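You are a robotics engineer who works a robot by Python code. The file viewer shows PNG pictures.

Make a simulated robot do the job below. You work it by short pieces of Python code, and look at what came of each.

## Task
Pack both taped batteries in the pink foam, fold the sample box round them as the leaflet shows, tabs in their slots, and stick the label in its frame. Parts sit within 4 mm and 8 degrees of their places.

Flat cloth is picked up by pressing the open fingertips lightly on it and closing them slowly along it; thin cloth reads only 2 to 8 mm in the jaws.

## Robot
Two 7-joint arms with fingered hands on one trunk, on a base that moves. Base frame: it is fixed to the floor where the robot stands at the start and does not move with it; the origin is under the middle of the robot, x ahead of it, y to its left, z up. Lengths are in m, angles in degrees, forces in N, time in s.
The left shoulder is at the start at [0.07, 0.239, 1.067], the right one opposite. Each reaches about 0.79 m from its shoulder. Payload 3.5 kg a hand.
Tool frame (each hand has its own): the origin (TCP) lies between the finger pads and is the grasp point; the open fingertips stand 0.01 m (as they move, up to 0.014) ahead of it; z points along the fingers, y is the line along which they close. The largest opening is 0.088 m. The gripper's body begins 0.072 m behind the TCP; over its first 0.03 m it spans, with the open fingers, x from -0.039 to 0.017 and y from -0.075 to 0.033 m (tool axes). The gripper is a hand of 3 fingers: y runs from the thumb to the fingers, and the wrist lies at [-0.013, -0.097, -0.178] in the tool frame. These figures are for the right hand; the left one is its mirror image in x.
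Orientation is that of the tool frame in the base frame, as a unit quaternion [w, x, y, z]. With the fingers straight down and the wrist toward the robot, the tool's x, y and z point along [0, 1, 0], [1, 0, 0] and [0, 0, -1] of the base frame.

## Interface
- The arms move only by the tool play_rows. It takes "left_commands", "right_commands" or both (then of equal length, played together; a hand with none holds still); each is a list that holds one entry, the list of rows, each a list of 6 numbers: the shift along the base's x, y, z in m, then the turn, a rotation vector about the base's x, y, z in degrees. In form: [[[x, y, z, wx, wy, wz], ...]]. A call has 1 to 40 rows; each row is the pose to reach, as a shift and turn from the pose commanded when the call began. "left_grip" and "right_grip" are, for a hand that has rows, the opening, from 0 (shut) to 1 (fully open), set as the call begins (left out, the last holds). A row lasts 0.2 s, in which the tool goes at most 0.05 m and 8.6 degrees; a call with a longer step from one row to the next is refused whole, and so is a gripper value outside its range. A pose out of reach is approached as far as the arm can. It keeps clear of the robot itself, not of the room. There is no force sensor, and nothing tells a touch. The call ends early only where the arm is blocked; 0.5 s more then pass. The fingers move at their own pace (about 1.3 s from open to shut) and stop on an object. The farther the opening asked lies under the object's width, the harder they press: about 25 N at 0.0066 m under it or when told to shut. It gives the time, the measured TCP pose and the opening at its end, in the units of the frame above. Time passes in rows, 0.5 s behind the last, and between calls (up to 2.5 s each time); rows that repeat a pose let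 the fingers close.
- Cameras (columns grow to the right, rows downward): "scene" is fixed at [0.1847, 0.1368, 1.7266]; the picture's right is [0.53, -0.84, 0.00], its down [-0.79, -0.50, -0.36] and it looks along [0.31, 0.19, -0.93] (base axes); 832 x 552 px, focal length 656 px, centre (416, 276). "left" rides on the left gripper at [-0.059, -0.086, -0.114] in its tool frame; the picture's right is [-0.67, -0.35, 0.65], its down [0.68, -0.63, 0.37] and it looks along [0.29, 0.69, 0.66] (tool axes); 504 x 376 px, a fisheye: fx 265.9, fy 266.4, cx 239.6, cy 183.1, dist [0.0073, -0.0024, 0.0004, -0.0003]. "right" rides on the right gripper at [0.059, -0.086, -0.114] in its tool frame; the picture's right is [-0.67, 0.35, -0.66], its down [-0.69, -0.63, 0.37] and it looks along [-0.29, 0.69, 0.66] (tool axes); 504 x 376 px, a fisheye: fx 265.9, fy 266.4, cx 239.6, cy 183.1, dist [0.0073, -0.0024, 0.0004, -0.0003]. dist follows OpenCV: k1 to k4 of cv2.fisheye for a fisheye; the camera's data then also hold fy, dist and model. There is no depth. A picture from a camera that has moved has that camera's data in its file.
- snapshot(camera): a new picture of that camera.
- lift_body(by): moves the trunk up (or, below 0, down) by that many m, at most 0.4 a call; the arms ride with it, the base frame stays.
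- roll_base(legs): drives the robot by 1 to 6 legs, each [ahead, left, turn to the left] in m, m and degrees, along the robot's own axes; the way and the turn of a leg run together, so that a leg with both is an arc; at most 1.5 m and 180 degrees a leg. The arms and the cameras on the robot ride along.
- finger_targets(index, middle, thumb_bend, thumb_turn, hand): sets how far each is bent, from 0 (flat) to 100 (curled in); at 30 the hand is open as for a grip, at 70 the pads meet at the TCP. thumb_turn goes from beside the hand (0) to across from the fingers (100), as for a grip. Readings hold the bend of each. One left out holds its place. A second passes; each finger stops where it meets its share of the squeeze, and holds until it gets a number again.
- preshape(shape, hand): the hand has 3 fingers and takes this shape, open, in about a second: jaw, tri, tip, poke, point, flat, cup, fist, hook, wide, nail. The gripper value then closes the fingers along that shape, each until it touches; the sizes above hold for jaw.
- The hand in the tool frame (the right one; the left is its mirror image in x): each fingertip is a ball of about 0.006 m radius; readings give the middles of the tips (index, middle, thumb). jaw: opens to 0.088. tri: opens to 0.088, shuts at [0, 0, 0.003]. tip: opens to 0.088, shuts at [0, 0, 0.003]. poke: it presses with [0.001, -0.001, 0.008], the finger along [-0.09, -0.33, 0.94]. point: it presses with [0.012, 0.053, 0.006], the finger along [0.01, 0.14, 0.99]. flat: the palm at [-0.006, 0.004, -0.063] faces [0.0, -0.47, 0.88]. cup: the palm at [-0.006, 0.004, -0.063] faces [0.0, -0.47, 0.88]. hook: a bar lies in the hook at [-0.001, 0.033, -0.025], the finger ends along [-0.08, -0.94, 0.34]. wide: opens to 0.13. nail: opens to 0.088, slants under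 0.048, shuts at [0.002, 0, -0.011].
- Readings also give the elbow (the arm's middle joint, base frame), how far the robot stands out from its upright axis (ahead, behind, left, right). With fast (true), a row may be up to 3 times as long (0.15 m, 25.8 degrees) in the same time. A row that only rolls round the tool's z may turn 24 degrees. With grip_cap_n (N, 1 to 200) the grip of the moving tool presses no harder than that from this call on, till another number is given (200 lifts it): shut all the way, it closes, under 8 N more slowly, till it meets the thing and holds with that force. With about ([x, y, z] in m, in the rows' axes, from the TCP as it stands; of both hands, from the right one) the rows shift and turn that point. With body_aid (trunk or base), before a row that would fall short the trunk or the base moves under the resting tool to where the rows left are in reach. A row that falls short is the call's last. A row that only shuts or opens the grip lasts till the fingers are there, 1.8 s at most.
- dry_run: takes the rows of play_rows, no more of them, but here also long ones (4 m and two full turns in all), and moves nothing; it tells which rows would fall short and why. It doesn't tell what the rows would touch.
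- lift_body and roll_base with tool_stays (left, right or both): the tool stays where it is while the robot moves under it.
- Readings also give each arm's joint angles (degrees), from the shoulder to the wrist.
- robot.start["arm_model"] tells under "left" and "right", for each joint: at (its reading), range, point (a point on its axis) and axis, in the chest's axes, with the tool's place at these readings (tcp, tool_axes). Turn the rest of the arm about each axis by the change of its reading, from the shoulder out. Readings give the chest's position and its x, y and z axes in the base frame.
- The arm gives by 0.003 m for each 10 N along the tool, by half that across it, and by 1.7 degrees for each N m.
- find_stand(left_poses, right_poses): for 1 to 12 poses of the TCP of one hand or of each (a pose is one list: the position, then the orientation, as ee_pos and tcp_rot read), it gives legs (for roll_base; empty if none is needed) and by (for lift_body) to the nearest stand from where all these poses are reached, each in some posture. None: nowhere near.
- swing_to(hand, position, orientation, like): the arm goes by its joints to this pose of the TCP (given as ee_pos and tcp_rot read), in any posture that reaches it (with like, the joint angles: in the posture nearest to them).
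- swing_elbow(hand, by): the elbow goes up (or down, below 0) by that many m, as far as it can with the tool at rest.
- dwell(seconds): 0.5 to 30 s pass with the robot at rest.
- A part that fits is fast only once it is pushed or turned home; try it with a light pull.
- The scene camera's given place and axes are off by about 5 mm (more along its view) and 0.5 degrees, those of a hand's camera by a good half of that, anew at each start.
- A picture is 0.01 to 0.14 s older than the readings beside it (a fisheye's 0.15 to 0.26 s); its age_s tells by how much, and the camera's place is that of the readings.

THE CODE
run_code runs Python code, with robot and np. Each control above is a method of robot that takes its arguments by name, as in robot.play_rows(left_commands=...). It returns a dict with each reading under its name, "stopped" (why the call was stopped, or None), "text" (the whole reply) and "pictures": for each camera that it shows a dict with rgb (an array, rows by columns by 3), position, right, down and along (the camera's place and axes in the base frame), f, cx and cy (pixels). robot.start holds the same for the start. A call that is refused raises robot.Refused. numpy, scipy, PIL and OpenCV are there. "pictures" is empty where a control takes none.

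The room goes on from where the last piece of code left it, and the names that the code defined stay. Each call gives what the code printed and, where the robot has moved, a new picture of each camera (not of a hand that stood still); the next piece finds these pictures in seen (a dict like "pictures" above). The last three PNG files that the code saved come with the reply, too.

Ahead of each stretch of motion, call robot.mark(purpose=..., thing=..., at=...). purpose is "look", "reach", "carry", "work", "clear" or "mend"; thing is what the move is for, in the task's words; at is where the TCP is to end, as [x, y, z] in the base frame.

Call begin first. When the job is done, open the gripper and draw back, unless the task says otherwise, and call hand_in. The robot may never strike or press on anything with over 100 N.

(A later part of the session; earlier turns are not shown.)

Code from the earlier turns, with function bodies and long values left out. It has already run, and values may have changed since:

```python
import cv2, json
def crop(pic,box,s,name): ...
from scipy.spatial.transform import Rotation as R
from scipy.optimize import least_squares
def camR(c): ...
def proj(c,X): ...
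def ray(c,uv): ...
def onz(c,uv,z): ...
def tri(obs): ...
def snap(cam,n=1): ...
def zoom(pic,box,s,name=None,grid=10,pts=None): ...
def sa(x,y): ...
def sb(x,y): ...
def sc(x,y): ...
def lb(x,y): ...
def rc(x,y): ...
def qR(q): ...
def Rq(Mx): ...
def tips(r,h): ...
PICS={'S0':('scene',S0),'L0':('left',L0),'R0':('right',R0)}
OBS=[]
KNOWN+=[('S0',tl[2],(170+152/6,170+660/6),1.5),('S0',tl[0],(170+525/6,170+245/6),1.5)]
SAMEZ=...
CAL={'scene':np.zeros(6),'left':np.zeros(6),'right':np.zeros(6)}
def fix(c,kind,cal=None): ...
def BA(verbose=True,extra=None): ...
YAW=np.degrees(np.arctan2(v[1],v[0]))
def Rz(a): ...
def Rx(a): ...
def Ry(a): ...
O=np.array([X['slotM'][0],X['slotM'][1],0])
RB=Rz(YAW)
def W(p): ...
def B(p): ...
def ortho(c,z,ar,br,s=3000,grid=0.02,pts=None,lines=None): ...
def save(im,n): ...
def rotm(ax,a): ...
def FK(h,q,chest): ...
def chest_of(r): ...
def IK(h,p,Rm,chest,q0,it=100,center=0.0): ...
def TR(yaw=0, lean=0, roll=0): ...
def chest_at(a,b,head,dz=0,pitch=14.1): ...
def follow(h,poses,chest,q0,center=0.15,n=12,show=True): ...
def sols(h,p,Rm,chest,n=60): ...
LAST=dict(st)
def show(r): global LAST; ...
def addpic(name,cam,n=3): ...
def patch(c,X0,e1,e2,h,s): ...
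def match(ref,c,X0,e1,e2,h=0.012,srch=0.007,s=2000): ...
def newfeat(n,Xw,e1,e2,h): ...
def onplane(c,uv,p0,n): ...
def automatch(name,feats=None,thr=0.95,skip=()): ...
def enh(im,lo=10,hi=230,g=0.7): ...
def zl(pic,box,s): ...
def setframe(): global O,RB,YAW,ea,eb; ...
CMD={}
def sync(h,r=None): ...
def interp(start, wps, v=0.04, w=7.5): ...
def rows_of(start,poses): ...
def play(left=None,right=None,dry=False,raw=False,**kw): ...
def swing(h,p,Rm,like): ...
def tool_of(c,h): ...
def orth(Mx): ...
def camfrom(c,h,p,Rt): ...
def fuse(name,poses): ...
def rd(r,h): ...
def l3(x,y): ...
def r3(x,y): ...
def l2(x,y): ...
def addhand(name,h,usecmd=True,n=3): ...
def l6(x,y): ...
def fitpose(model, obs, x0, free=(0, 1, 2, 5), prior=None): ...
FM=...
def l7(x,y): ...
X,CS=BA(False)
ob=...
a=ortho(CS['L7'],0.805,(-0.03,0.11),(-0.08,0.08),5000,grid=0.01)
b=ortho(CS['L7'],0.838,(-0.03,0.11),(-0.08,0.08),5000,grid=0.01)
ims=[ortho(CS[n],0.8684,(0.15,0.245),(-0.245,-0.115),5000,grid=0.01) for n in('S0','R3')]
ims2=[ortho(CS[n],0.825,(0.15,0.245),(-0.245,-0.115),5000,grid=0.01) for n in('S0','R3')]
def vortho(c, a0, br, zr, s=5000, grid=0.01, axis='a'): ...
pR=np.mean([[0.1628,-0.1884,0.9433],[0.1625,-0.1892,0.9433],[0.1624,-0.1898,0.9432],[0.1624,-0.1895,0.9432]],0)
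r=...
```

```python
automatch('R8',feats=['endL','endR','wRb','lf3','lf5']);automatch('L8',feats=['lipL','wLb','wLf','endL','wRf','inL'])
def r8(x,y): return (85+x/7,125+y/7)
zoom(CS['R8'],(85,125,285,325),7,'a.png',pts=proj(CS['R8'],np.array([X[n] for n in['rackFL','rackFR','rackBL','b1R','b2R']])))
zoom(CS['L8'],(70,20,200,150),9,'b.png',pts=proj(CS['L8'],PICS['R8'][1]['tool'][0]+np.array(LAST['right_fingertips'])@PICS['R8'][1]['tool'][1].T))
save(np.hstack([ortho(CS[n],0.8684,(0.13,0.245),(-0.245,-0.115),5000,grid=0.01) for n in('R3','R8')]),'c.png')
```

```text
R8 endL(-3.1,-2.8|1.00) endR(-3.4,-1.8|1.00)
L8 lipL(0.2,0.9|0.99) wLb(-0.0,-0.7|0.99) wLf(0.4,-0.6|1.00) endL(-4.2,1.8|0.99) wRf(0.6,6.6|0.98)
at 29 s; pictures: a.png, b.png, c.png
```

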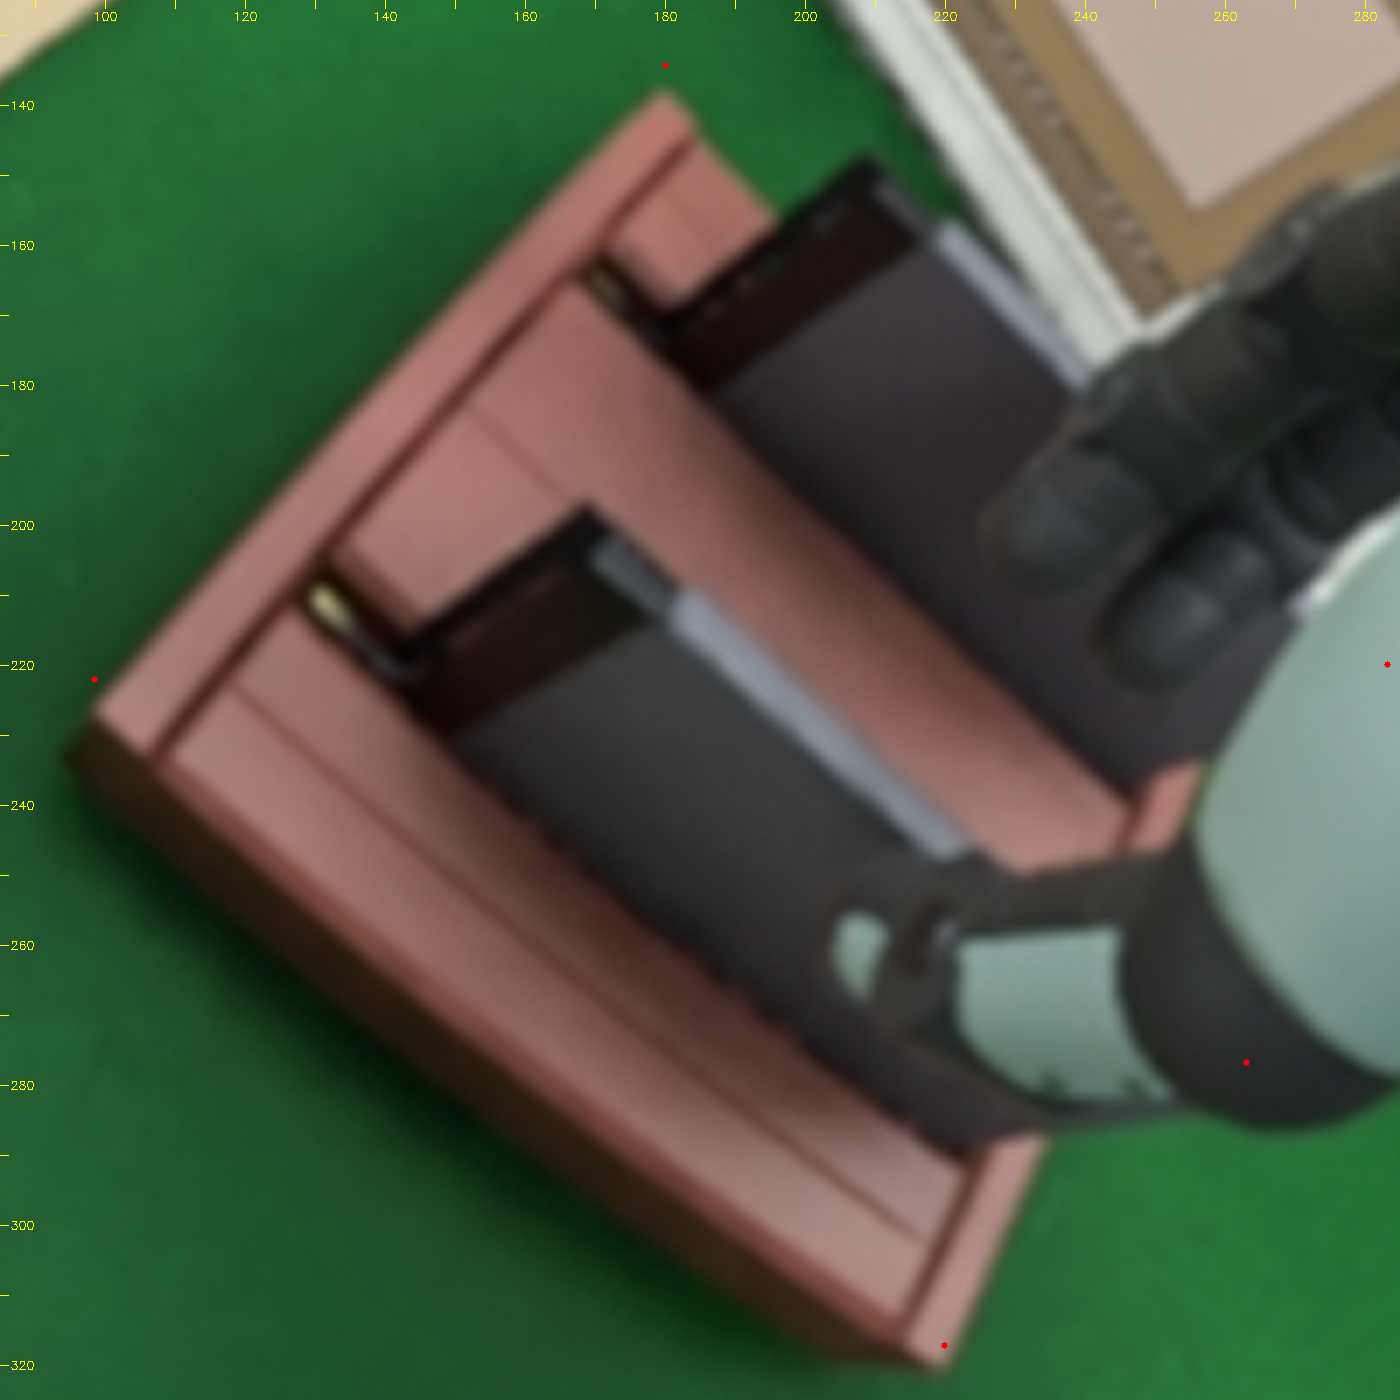

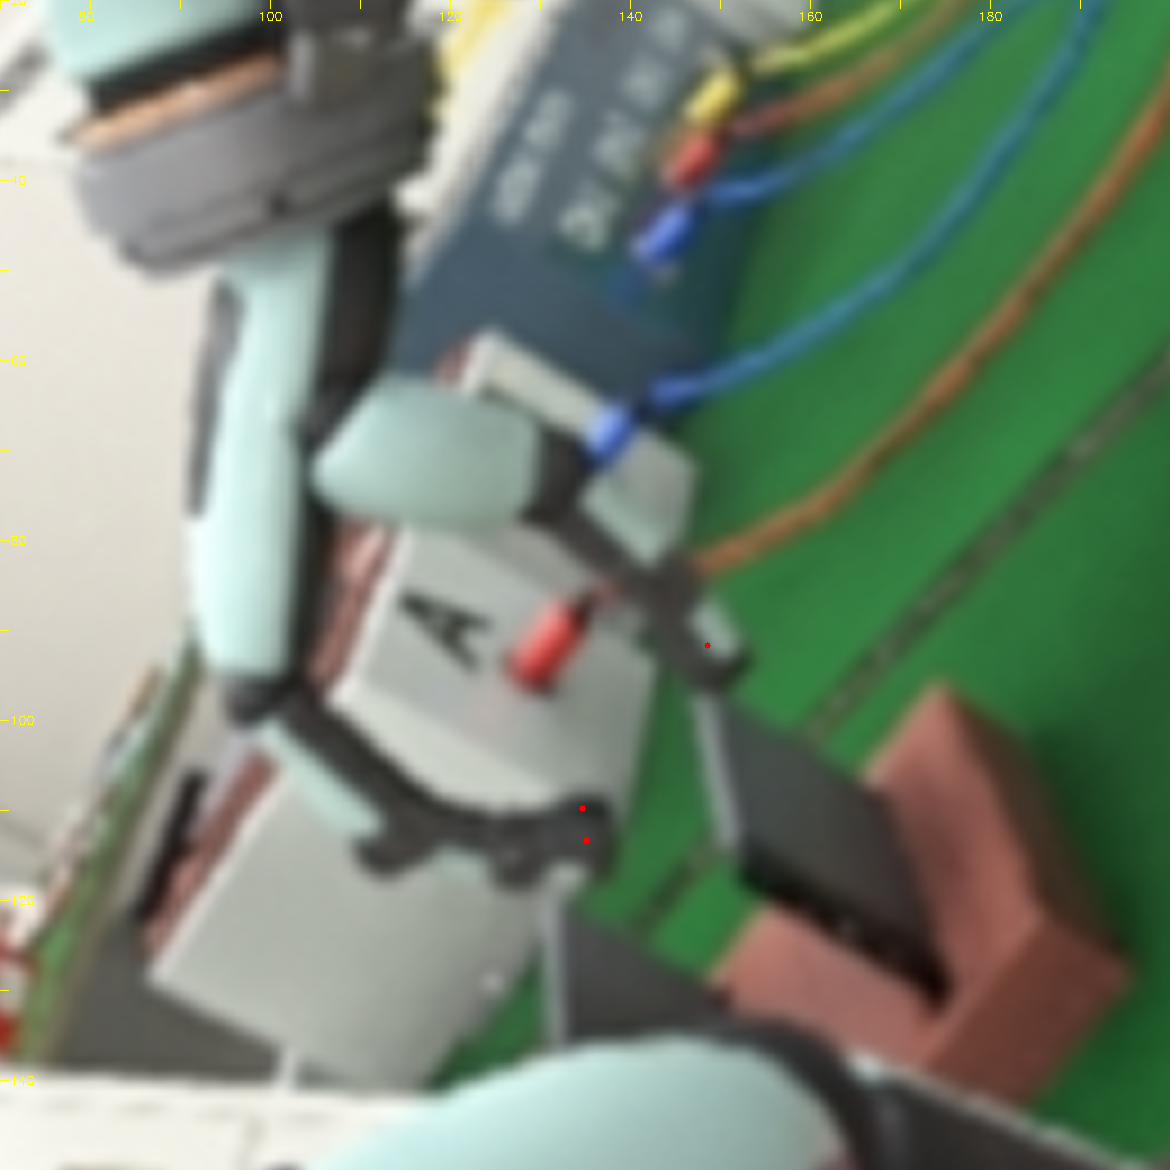

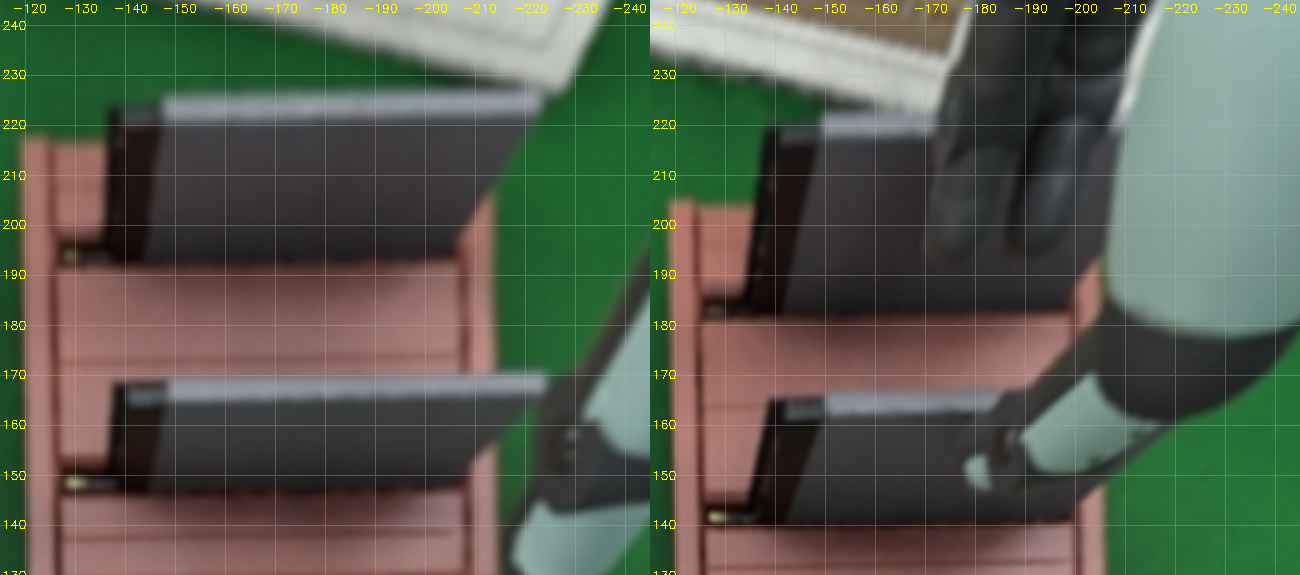

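```python
for n,uv in {'rackBL':r8(665,88),'rackFL':r8(93,711),'rackFR':r8(946,1370)}.items(): OBS.append(('R8',n,uv,0.5))
OBS+= [('R8','b1T',r8(684,606),0.5),('R3','b1T',r3(478,517),0.5),('S0','b1T',sb(968,428),0.5),('R8','b2T',r8(945,231),0.5),('R3','b2T',r3(722,203),0.5),('S0','b2T',sb(921,229),0.5)]
SAMEZ[3]+=['b1T','b2T']
CMDS={'L2':([0.165,0.154,0.97]),'L3':([0.165,0.154,0.875])}
import types
code_=BA.__code__
def BA(verbose=True,extra=None,psig=0.001):
    names=sorted({o[1] for o in OBS}); X0=[]
    for n in names:
        if n in X: X0.append(X[n]);continue
        ob=[(fix(PICS[o[0]][1],PICS[o[0]][0]),o[2]) for o in OBS if o[1]==n]
        X0.append(tri(ob)[0])
    used={o[0] for o in OBS}
    pn=[p for p in PICS if PICS[p][0]!='scene' and p in used]
    kinds=['scene','left','right']
    sig={'scene':np.array([.004,.004,.007,.006,.006,.006]),'left':np.array([.002,.002,.003,.0035,.0035,.0035])};sig['right']=sig['left']
    ps=np.array([psig]*3+[.0015]*3)
    G={p:[o for o in OBS if o[0]==p] for p in used}
    def unpack(x):
        cal={k:x[6*i:6*i+6] for i,k in enumerate(kinds)}
        pe={p:x[18+6*i:24+6*i] for i,p in enumerate(pn)}
        Xd=dict(zip(names,x[18+6*len(pn):].reshape(-1,3)))
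        cs={p:fix(PICS[p][1],PICS[p][0],cal[PICS[p][0]]+(pe[p] if p in pe else 0)) for p in used}
        return cal,pe,Xd,cs
    def f(x):
        cal,pe,Xd,cs=unpack(x);r=[]
        for p,oo in G.items():
            r.append(((proj(cs[p],np.array([Xd[o[1]] for o in oo]))-np.array([o[2] for o in oo]))/np.array([o[3] for o in oo])[:,None]).ravel())
        for o in KNOWN: r.append((proj(fix(PICS[o[0]][1],PICS[o[0]][0],cal[PICS[o[0]][0]]),o[1])-o[2])/o[3])
        for k in kinds: r.append(cal[k]/sig[k])
        for p in pn: r.append(pe[p]/ps)
        for g in SAMEZ:
            z=np.array([Xd[n][2] for n in g if n in Xd]); r.append((z-z.mean())/0.0002)
        return np.concatenate(r)
    x0=np.concatenate([CAL[k] for k in kinds]+[np.zeros(6*len(pn))]+X0)
    s=least_squares(f,x0,x_scale=1e-3,loss='soft_l1',f_scale=2)
    cal,pe,Xd,cs=unpack(s.x)
    for k in kinds: CAL[k]=cal[k].copy()
    for p in PICS:
        if p not in cs: cs[p]=fix(PICS[p][1],PICS[p][0])
    for p in pn:
        c=PICS[p][1];dt=camR(c).T@pe[p][:3];Rc=R.from_rotvec(-camR(c).T@pe[p][3:]).as_matrix();pos=np.array(c['position'])
        cs[p]['true']=(pos+dt+Rc@(c['tool'][0]-pos),Rc@c['tool'][1])
    if verbose:
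        print('cost',s.cost,len(s.fun),CAL)
        for p in pn: print(p,'true',B(cs[p]['true'][0]),'true-fused mm',np.round((cs[p]['true'][0]-PICS[p][1]['tool'][0])@RB*1000,1),np.round(np.degrees(R.from_matrix(cs[p]['true'][1]@PICS[p][1]['tool'][1].T).as_rotvec())@RB,2),'maxres %.1f'%max(np.linalg.norm(proj(cs[p],Xd[o[1]])-o[2]) for o in G[p]))
    return Xd,cs
X,CS=BA()
for n in ['slotM','endL','wRf','b1T','b1R','b2T','b2R']: print(n,B(X[n]))
print('cmd',B(CMD['right'][0]),B(CMD['left'][0]))
```

```text
cost 47.428698894260584 474 {'scene': array([ 0.0026, -0.0008, -0.0044,  0.0049, -0.0052, -0.0017]), 'left': array([-0.0011, -0.001 ,  0.001 ,  0.0032, -0.0033, -0.0006]), 'right': array([-0.0004,  0.0009, -0.0013,  0.0015, -0.0006,  0.0012])}
L0 true [0.0763 0.2489 1.08  ] true-fused mm [ 0.1 -0.6 -0.9] [0.   0.01 0.02] maxres 0.6
R0 true [-0.1381 -0.1473  1.0807] true-fused mm [-0.1  0.6 -0.5] [0.05 0.07 0.01] maxres 0.8
L1 true [-0.1102  0.4534  1.1593] true-fused mm [-0.2 -0.1  0.3] [-0.03 -0.02  0.03] maxres 0.2
R1 true [-0.0345  0.0088  1.1636] true-fused mm [ 0.4 -0.2  3. ] [-0.02 -0.16  0.03] maxres 0.2
L2 true [0.1667 0.1533 0.9696] true-fused mm [ 0.6 -0.2 -0.7] [ 0.07 -0.05 -0.03] maxres 0.8
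L3 true [0.1655 0.1519 0.8766] true-fused mm [ 0.1 -0.5 -0.1] [ 0.04  0.01 -0.02] maxres 0.3
R3 true [ 0.1617 -0.1893  0.9415] true-fused mm [-1.1 -0.7 -2.3] [-0.01  0.09  0.01] maxres 0.3
L4 true [0.1632 0.153  0.8237] true-fused mm [-0.4 -0.7  1.1] [-0.01 -0.03 -0.03] maxres 0.2
L6 true [ 0.0436 -0.0001  0.8316] true-fused mm [-0.4 -0.4  0.4] [-0.02  0.01 -0.01] maxres 0.2
L7 true [0.043  0.0003 0.8705] true-fused mm [-0.5  0.4 -1.6] [-0.06  0.08  0.03] maxres 0.3
R8 true [ 0.1698 -0.1754  0.8835] true-fused mm [1.2 1.7 0.1] [ 0.03 -0.03 -0.02] maxres 0.3
L8 true [0.0952 0.1559 0.8821] true-fused mm [0.  1.  1.8] [-0.13 -0.05  0.02] maxres 0.5
slotM [-0.0003 -0.0002  0.8042]
endL [0.3128 0.0589 0.804 ]
wRf [ 0.0072 -0.1808  0.8042]
b1T [ 0.1665 -0.1495  0.8671]
b1R [ 0.168  -0.2242  0.8671]
b2T [ 0.2224 -0.1483  0.8671]
b2R [ 0.2238 -0.2235  0.8671]
cmd [ 0.1678 -0.178   0.885 ] [0.095 0.155 0.88 ]
at 29 s; pictures: none, as the robot has not moved
```

```python
pb=np.array([0.1655,-0.180,0.858])
r=play(right=[(pb,TR(1.2),0.01)])
r=play(right=[(pb,TR(1.2))],right_grip=0.0,grip_cap_n=15)
print(r['right_fingertips'],r['right_bend'])
addhand('R9','right');addhand('L9','left')
zoom(CS['R9'],(85,115,295,335),6,'a.png')
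zoom(CS['L9'],(90,50,200,150),10,'b.png')
```

```text
t 29.5 stopped None
left [0.0944 0.1564 0.8795] y [ 0.001 -1.    -0.001] z [ 0.003  0.001 -1.   ] w 0.0822 q [63.4, 53.7, -54.5, 82.7, 127.1, -77.6, -35.9]
right [ 0.1653 -0.1777  0.8551] y [1.    0.019 0.007] z [ 0.007 -0.001 -1.   ] w 0.0294 q [92.4, 51.0, -102.8, 89.8, -142.2, 52.0, -112.3]
   right meas-cmd mm [-0.2  2.3 -2.9] deg [-0.05 -0.41 -0.1 ]
t 31.2 stopped None
left [0.0944 0.1566 0.8794] y [ 0.001 -1.    -0.001] z [ 0.003  0.001 -1.   ] w 0.0822 q [63.4, 53.7, -54.5, 82.6, 127.1, -77.6, -35.9]
right [ 0.1653 -0.1777  0.8554] y [1.    0.019 0.007] z [ 0.007 -0.001 -1.   ] w 0.0013 q [92.4, 51.1, -102.8, 89.8, -142.1, 52.0, -112.3]
   right meas-cmd mm [-0.2  2.3 -2.6] deg [-0.05 -0.41 -0.1 ]
[[0.0047, 0.003, 0.0032], [-0.0098, 0.0043, 0.0013], [0.0002, -0.012, 0.0035]] [70.0, 71.0, 66.0, 100.0]
R9 tool [ 0.1664 -0.1788  0.8566] dev mm [[2.0, -0.0, -0.2], [-1.1, 1.2, -1.2], [-0.9, -1.2, 1.4]] [[-0.01, -0.19, -0.01], [-0.02, -0.11, -0.05], [0.03, 0.3, 0.06]]
L9 tool [0.0952 0.155  0.8802] dev mm [[1.0, -1.6, 1.0], [-0.8, 1.6, -0.8], [-0.2, -0.0, -0.2]] [[-0.02, -0.13, -0.08], [0.05, -0.01, 0.06], [-0.02, 0.14, 0.02]]
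at 31 s; pictures: scene, right, a.png, b.png
```

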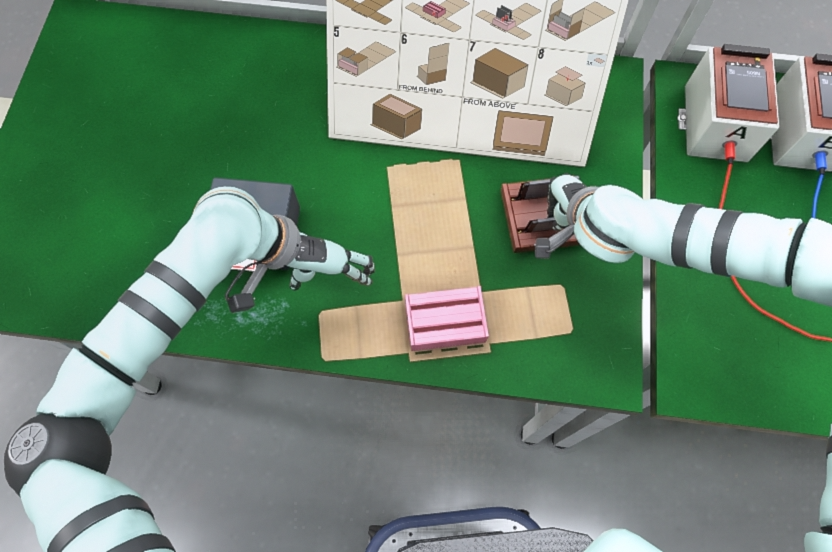

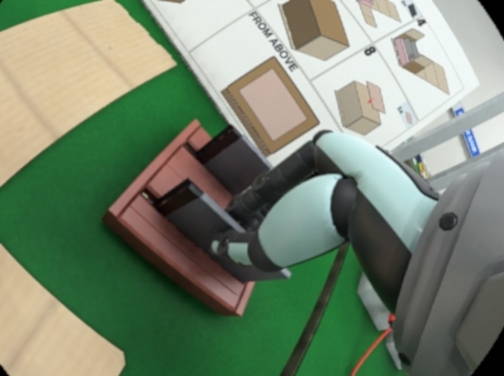

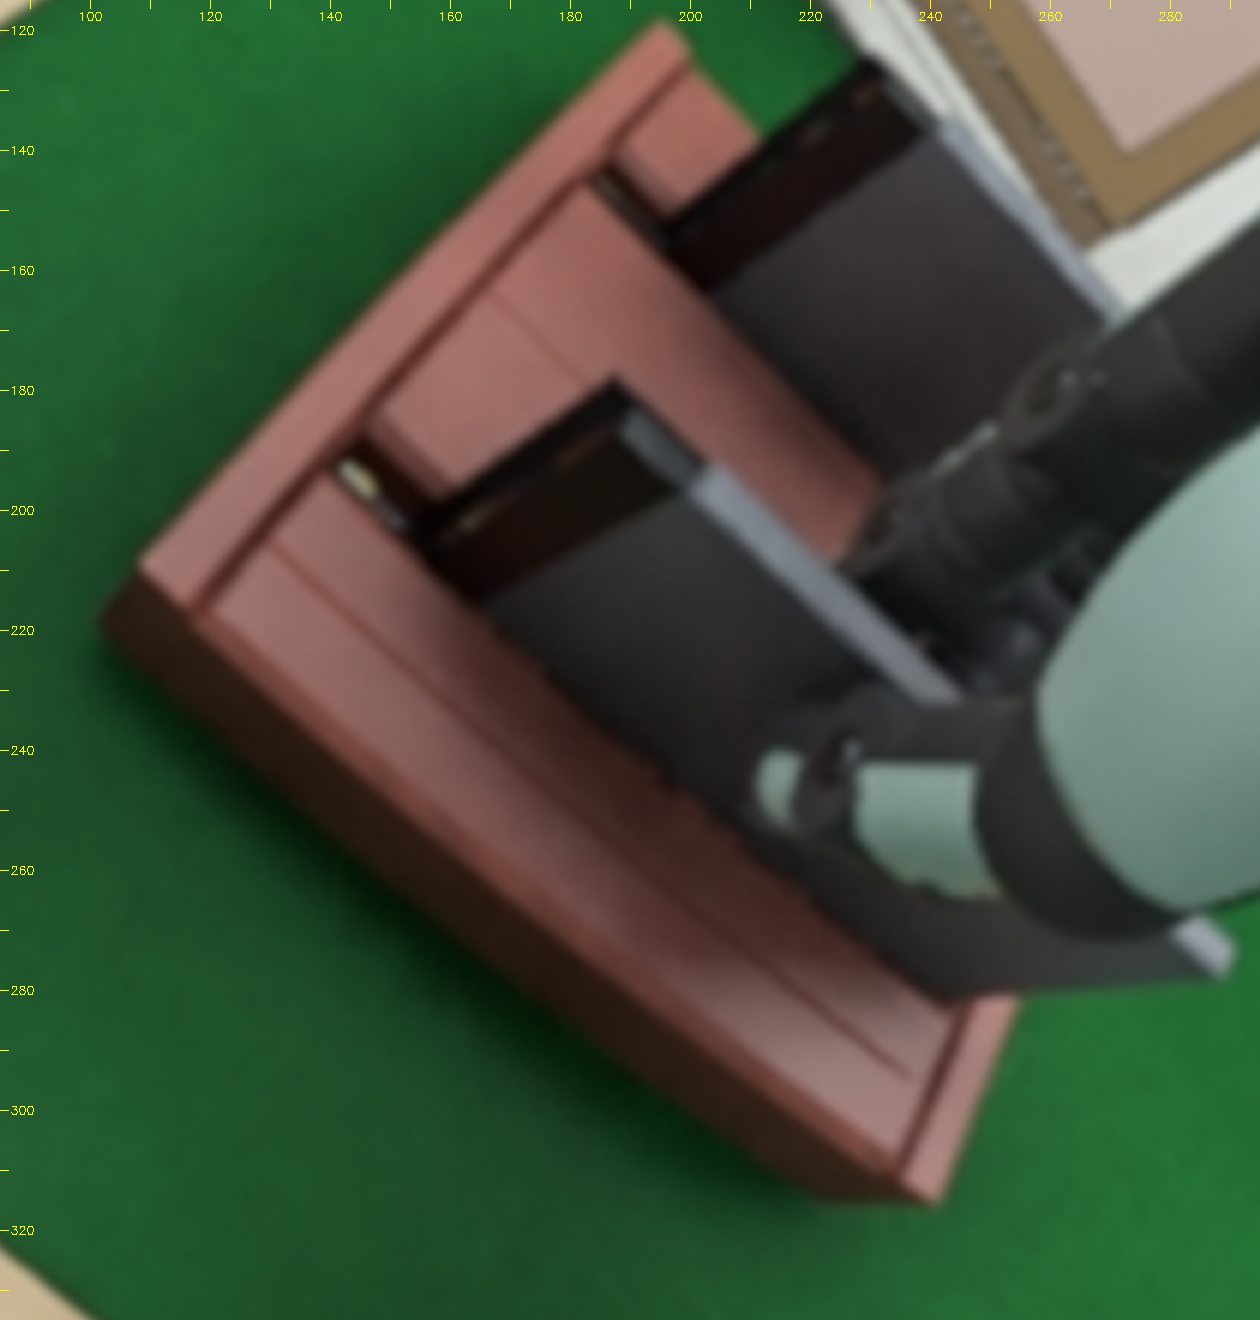

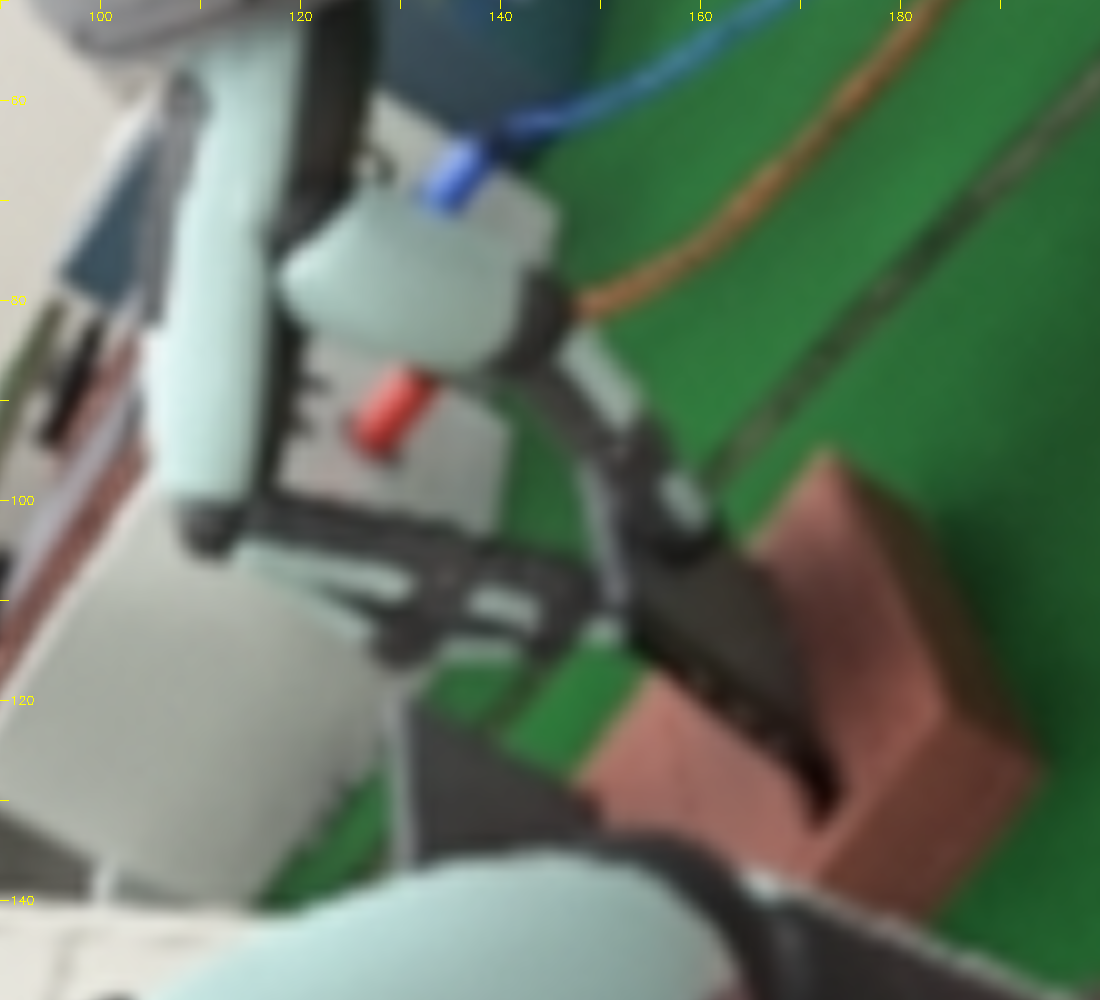

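```python
robot.mark(purpose='carry',thing='first taped battery',at=W([0.0256,0.0,0.86]).tolist())
r=play(right=[(pb+[0,0,0.012],None,0.006),(pb+[0,0,0.042],None,0.015)])
print(r['right_fingertips'],r['right_bend'])
addhand('R10','right');addhand('L10','left');addpic('S10','scene')
zoom(CS['R10'],(85,135,305,335),6,'a.png')
zoom(CS['L10'],(80,40,200,150),10,'b.png')
path=[([0.13,-0.135,0.905],TR(-35)),([0.09,-0.085,0.908],TR(-90)),([0.03,-0.01,0.905],TR(-165)),([0.0256,0,0.90],TR(-180))]
play(right=path,dry=True)
follow('right',[(W(p),Rm) for p,Rm in path]+[(W([0.06,0,0.86]),TR(-180))],chest_of(LAST),LAST['right_joint angles'])
```

```text
t 32.5 stopped None
left [0.0944 0.1566 0.8794] y [ 0.001 -1.    -0.001] z [ 0.003  0.001 -1.   ] w 0.0822 q [63.4, 53.7, -54.5, 82.6, 127.1, -77.6, -35.9]
right [ 0.1658 -0.1789  0.897 ] y [ 1.     0.017 -0.001] z [-0.001  0.002 -1.   ] w 0.0001 q [97.1, 53.9, -102.5, 92.5, -136.6, 54.3, -116.8]
   right meas-cmd mm [ 0.3  1.1 -3. ] deg [ 0.1   0.05 -0.25]
[[0.004, 0.0018, 0.0034], [-0.0098, 0.0043, 0.0013], [-0.0024, -0.0103, 0.0022]] [70.0, 71.0, 67.0, 100.0]
R10 tool [ 0.1659 -0.1793  0.8984] dev mm [[0.5, 0.4, -0.1], [-0.1, 0.3, -1.4], [-0.4, -0.7, 1.6]] [[-0.01, -0.08, -0.03], [0.05, 0.07, -0.11], [-0.05, 0.01, 0.14]]
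L10 tool [0.0952 0.155  0.8802] dev mm [[1.0, -1.6, 1.0], [-0.8, 1.6, -0.8], [-0.2, -0.0, -0.2]] [[-0.02, -0.13, -0.09], [0.05, -0.01, 0.07], [-0.02, 0.14, 0.02]]
25 rows every row is in reach
right fingertips at the last pose, as now bent (base frame): [[0.44, 0.233, 0.896], [0.429, 0.241, 0.897], [0.445, 0.245, 0.897]]
right [ 0.13  -0.135  0.905] [ 109.   38. -112.   93. -135.   82.  -84.] err 0.0000 worst 0.0001 elbow [-0.08 -0.3   1.24] w [-0.02 -0.24  1.19]
right [ 0.09  -0.085  0.908] [ 113.   17. -117.   68. -109.  109.  -62.] err 0.0000 worst 0.0000 elbow [-0.08 -0.19  1.23] w [-0.01 -0.13  1.19]
right [ 0.03  -0.01   0.905] [ 103.   10. -105.   45.  -88.  126.  -12.] err 0.0001 worst 0.0001 elbow [-0.08 -0.16  1.17] w [ 0.   -0.11  1.15]
right [0.0256 0.     0.9   ] [100.  13. -99.  48. -84. 119.   7.] err 0.0001 worst 0.0001 elbow [-0.07 -0.18  1.16] w [ 0.01 -0.13  1.14]
right [0.06 0.   0.86] [  94.   -7. -122.    5.  -80.  138.  -24.] err 0.0100 worst 0.0100 elbow [-0.11 -0.1   1.09] w [-0.02 -0.08  1.09]
at 32 s; pictures: scene, right, a.png, b.png
```

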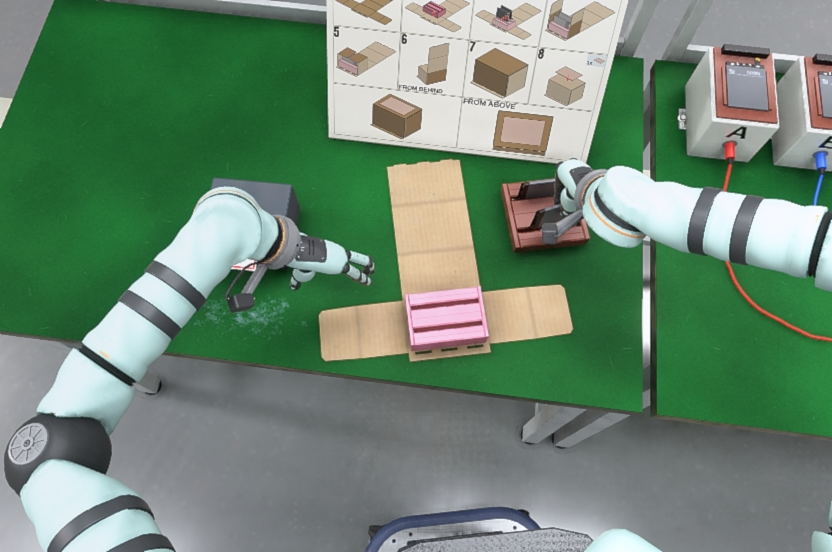

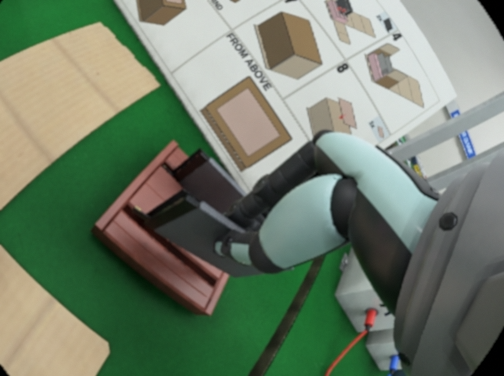

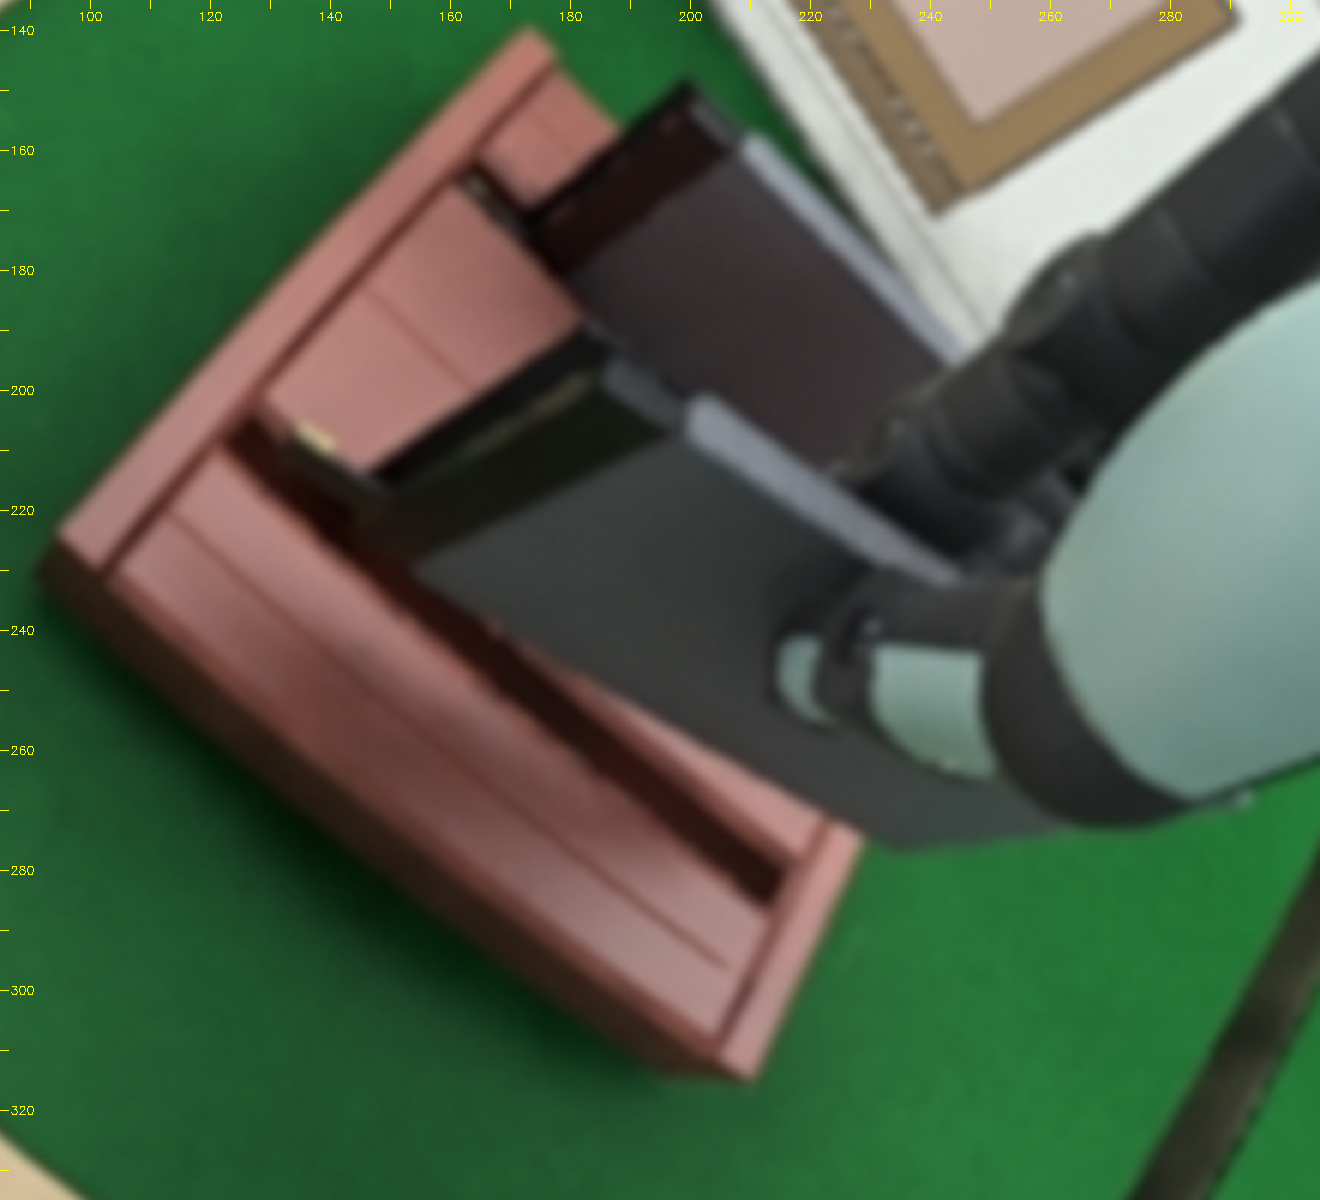

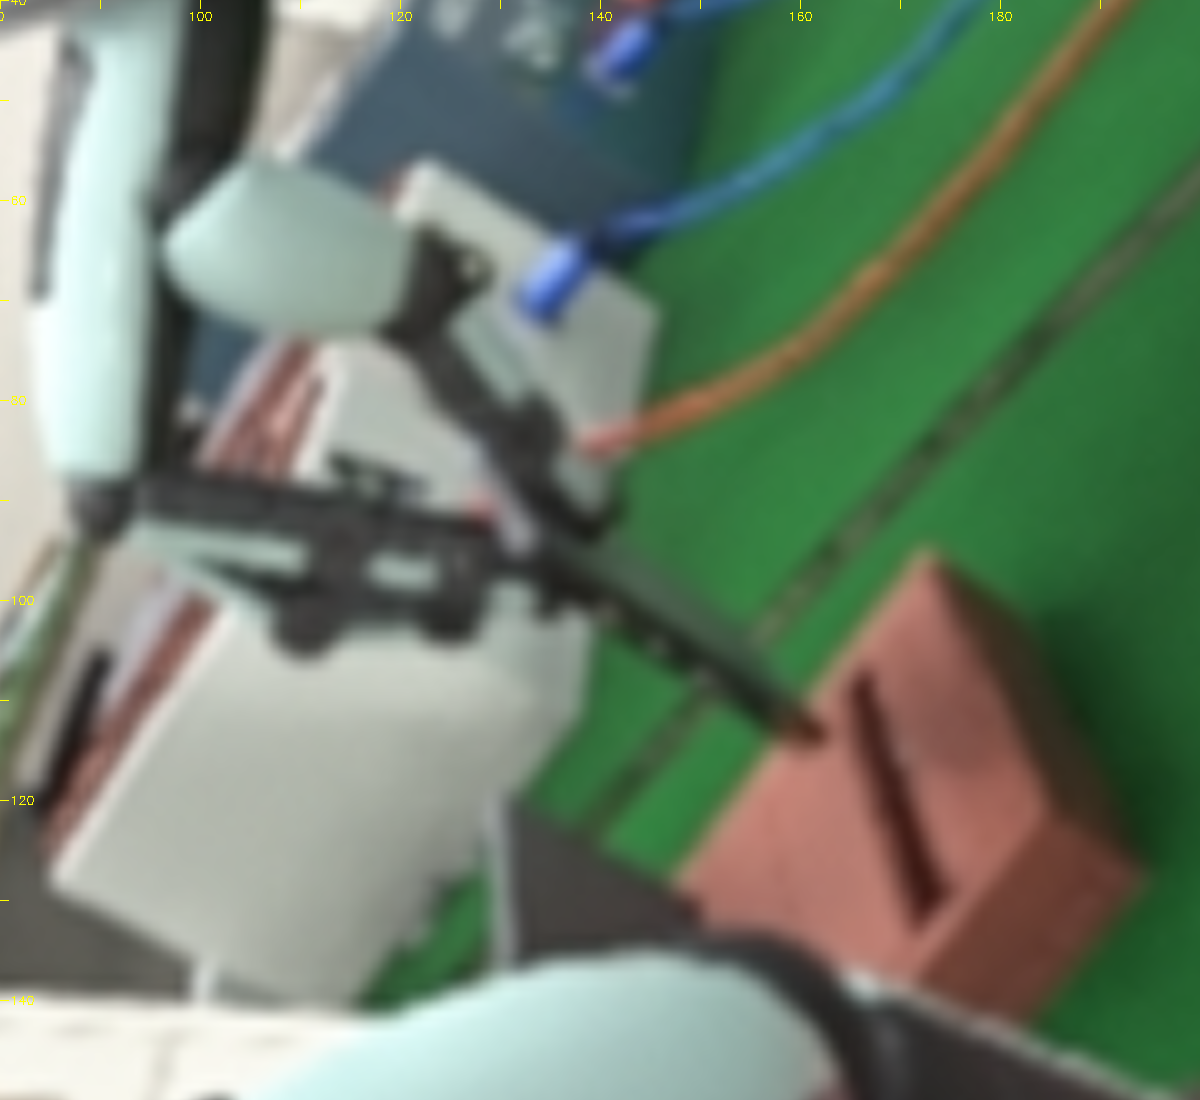

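```python
def r10(x,y): return (85+x/6,135+y/6)
def l10(x,y): return (80+x/10,40+y/10)
def fitbat(obs,x0,H=None,T=0.0046,prior=None):
    # local: x toward tape end, y = face normal (away from thumb), z up; origin top middle of tape boundary. pose in box frame: t, rotvec(deg) applied after base rotation R0
    def pts(H): return {'topT':(0,0,0),'topE':(-0.075,0,0),'fTt':(0,-T/2,0),'fTb':(0,-T/2,-H),'fEb':(-0.075,-T/2,-H),'fEt':(-0.075,-T/2,0),'bEt':(-0.075,T/2,0),'bTt':(0,T/2,0),'botE':(-0.075,0,-H),'tapeT':(0.011,0,-0.001),'tapeB':(0.011,0,-H+0.001),'gold':(0.0205,0,-0.0445)}
    t0,R0_=x0
    def un(y): return t0+y[:3],R.from_rotvec(np.radians(y[3:6])).as_matrix()@R0_,(H if H else 0.061+y[6])
    def f(y):
        t,Rm,h=un(y);m=pts(h)
        return np.concatenate([(proj(c,W(t+Rm@np.array(m[n])))-uv)/s for c,n,uv,s in obs]+[y[:3]/0.02,y[3:6]/20,[y[6]/0.004]])
    s=least_squares(f,np.zeros(7),x_scale=[1e-3]*3+[1]*3+[1e-3]);t,Rm,h=un(s.x)
    print('res',np.round(s.fun[:2*len(obs)],1),'H',round(h,4));print('t',t,'rot deg',np.round(s.x[3:6],2),'sd',np.round(np.sqrt(np.diag(np.linalg.inv(s.jac.T@s.jac)))*[1e3,1e3,1e3,1,1,1,1e3],2));return t,Rm,h,pts(h)
RB0=np.array([[0,1,0],[1,0,0],[0,0,1.]]).T  # x=+b, y=+a (left-handed, only used for points)
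def withtrue(name,ref):
    # same pose as an already fitted picture
    o=dict(CS[ref]);o['rgb']=CS[name]['rgb'];CS[name]=o
withtrue('L10','L8')
obs=[(CS['R10'],'topT',r10(696,413),.5),(CS['R10'],'fTt',r10(683,433),.5),(CS['R10'],'fTb',r10(412,570),.7),(CS['R10'],'fEb',r10(900,853),.5),(CS['R10'],'fEt',r10(1246,803),1.5)]
t,Rm,H,pm=fitbat(obs,(np.array([0.16,-0.149,0.909]),RB0),H=None)
obs2=obs+[(CS['L10'],'fEt',l10(490,440),1.5),(CS['L10'],'fEb',l10(757,650),1.5)]
t,Rm,H,pm=fitbat(obs2,(np.array([0.16,-0.149,0.909]),RB0))
PW=W(t+np.array(list(pm.values()))@Rm.T)
zoom(CS['R10'],(85,135,305,335),6,'a.png',pts=proj(CS['R10'],PW));zoom(CS['L10'],(80,40,200,150),10,'b.png',pts=proj(CS['L10'],PW))
```

```text
res [-0.7 -0.4  0.6  0.3  0.2  0.1 -0.2 -0.1  0.3  0.2] H 0.0586
t [ 0.156  -0.1522  0.9086] rot deg [ 0.16 -2.44 10.9 ] sd [1.08 0.44 1.44 0.73 1.02 0.57 2.16]
res [-0.7 -0.3  0.5  0.3  0.8  0.3 -0.8 -0.3  0.5  0.2 -0.2  0.4 -0.9 -1.7] H 0.0604
t [ 0.1567 -0.1524  0.9077] rot deg [-0.43 -3.06 10.55] sd [0.94 0.39 1.25 0.65 0.89 0.53 1.95]
at 32 s; pictures: a.png, b.png
```

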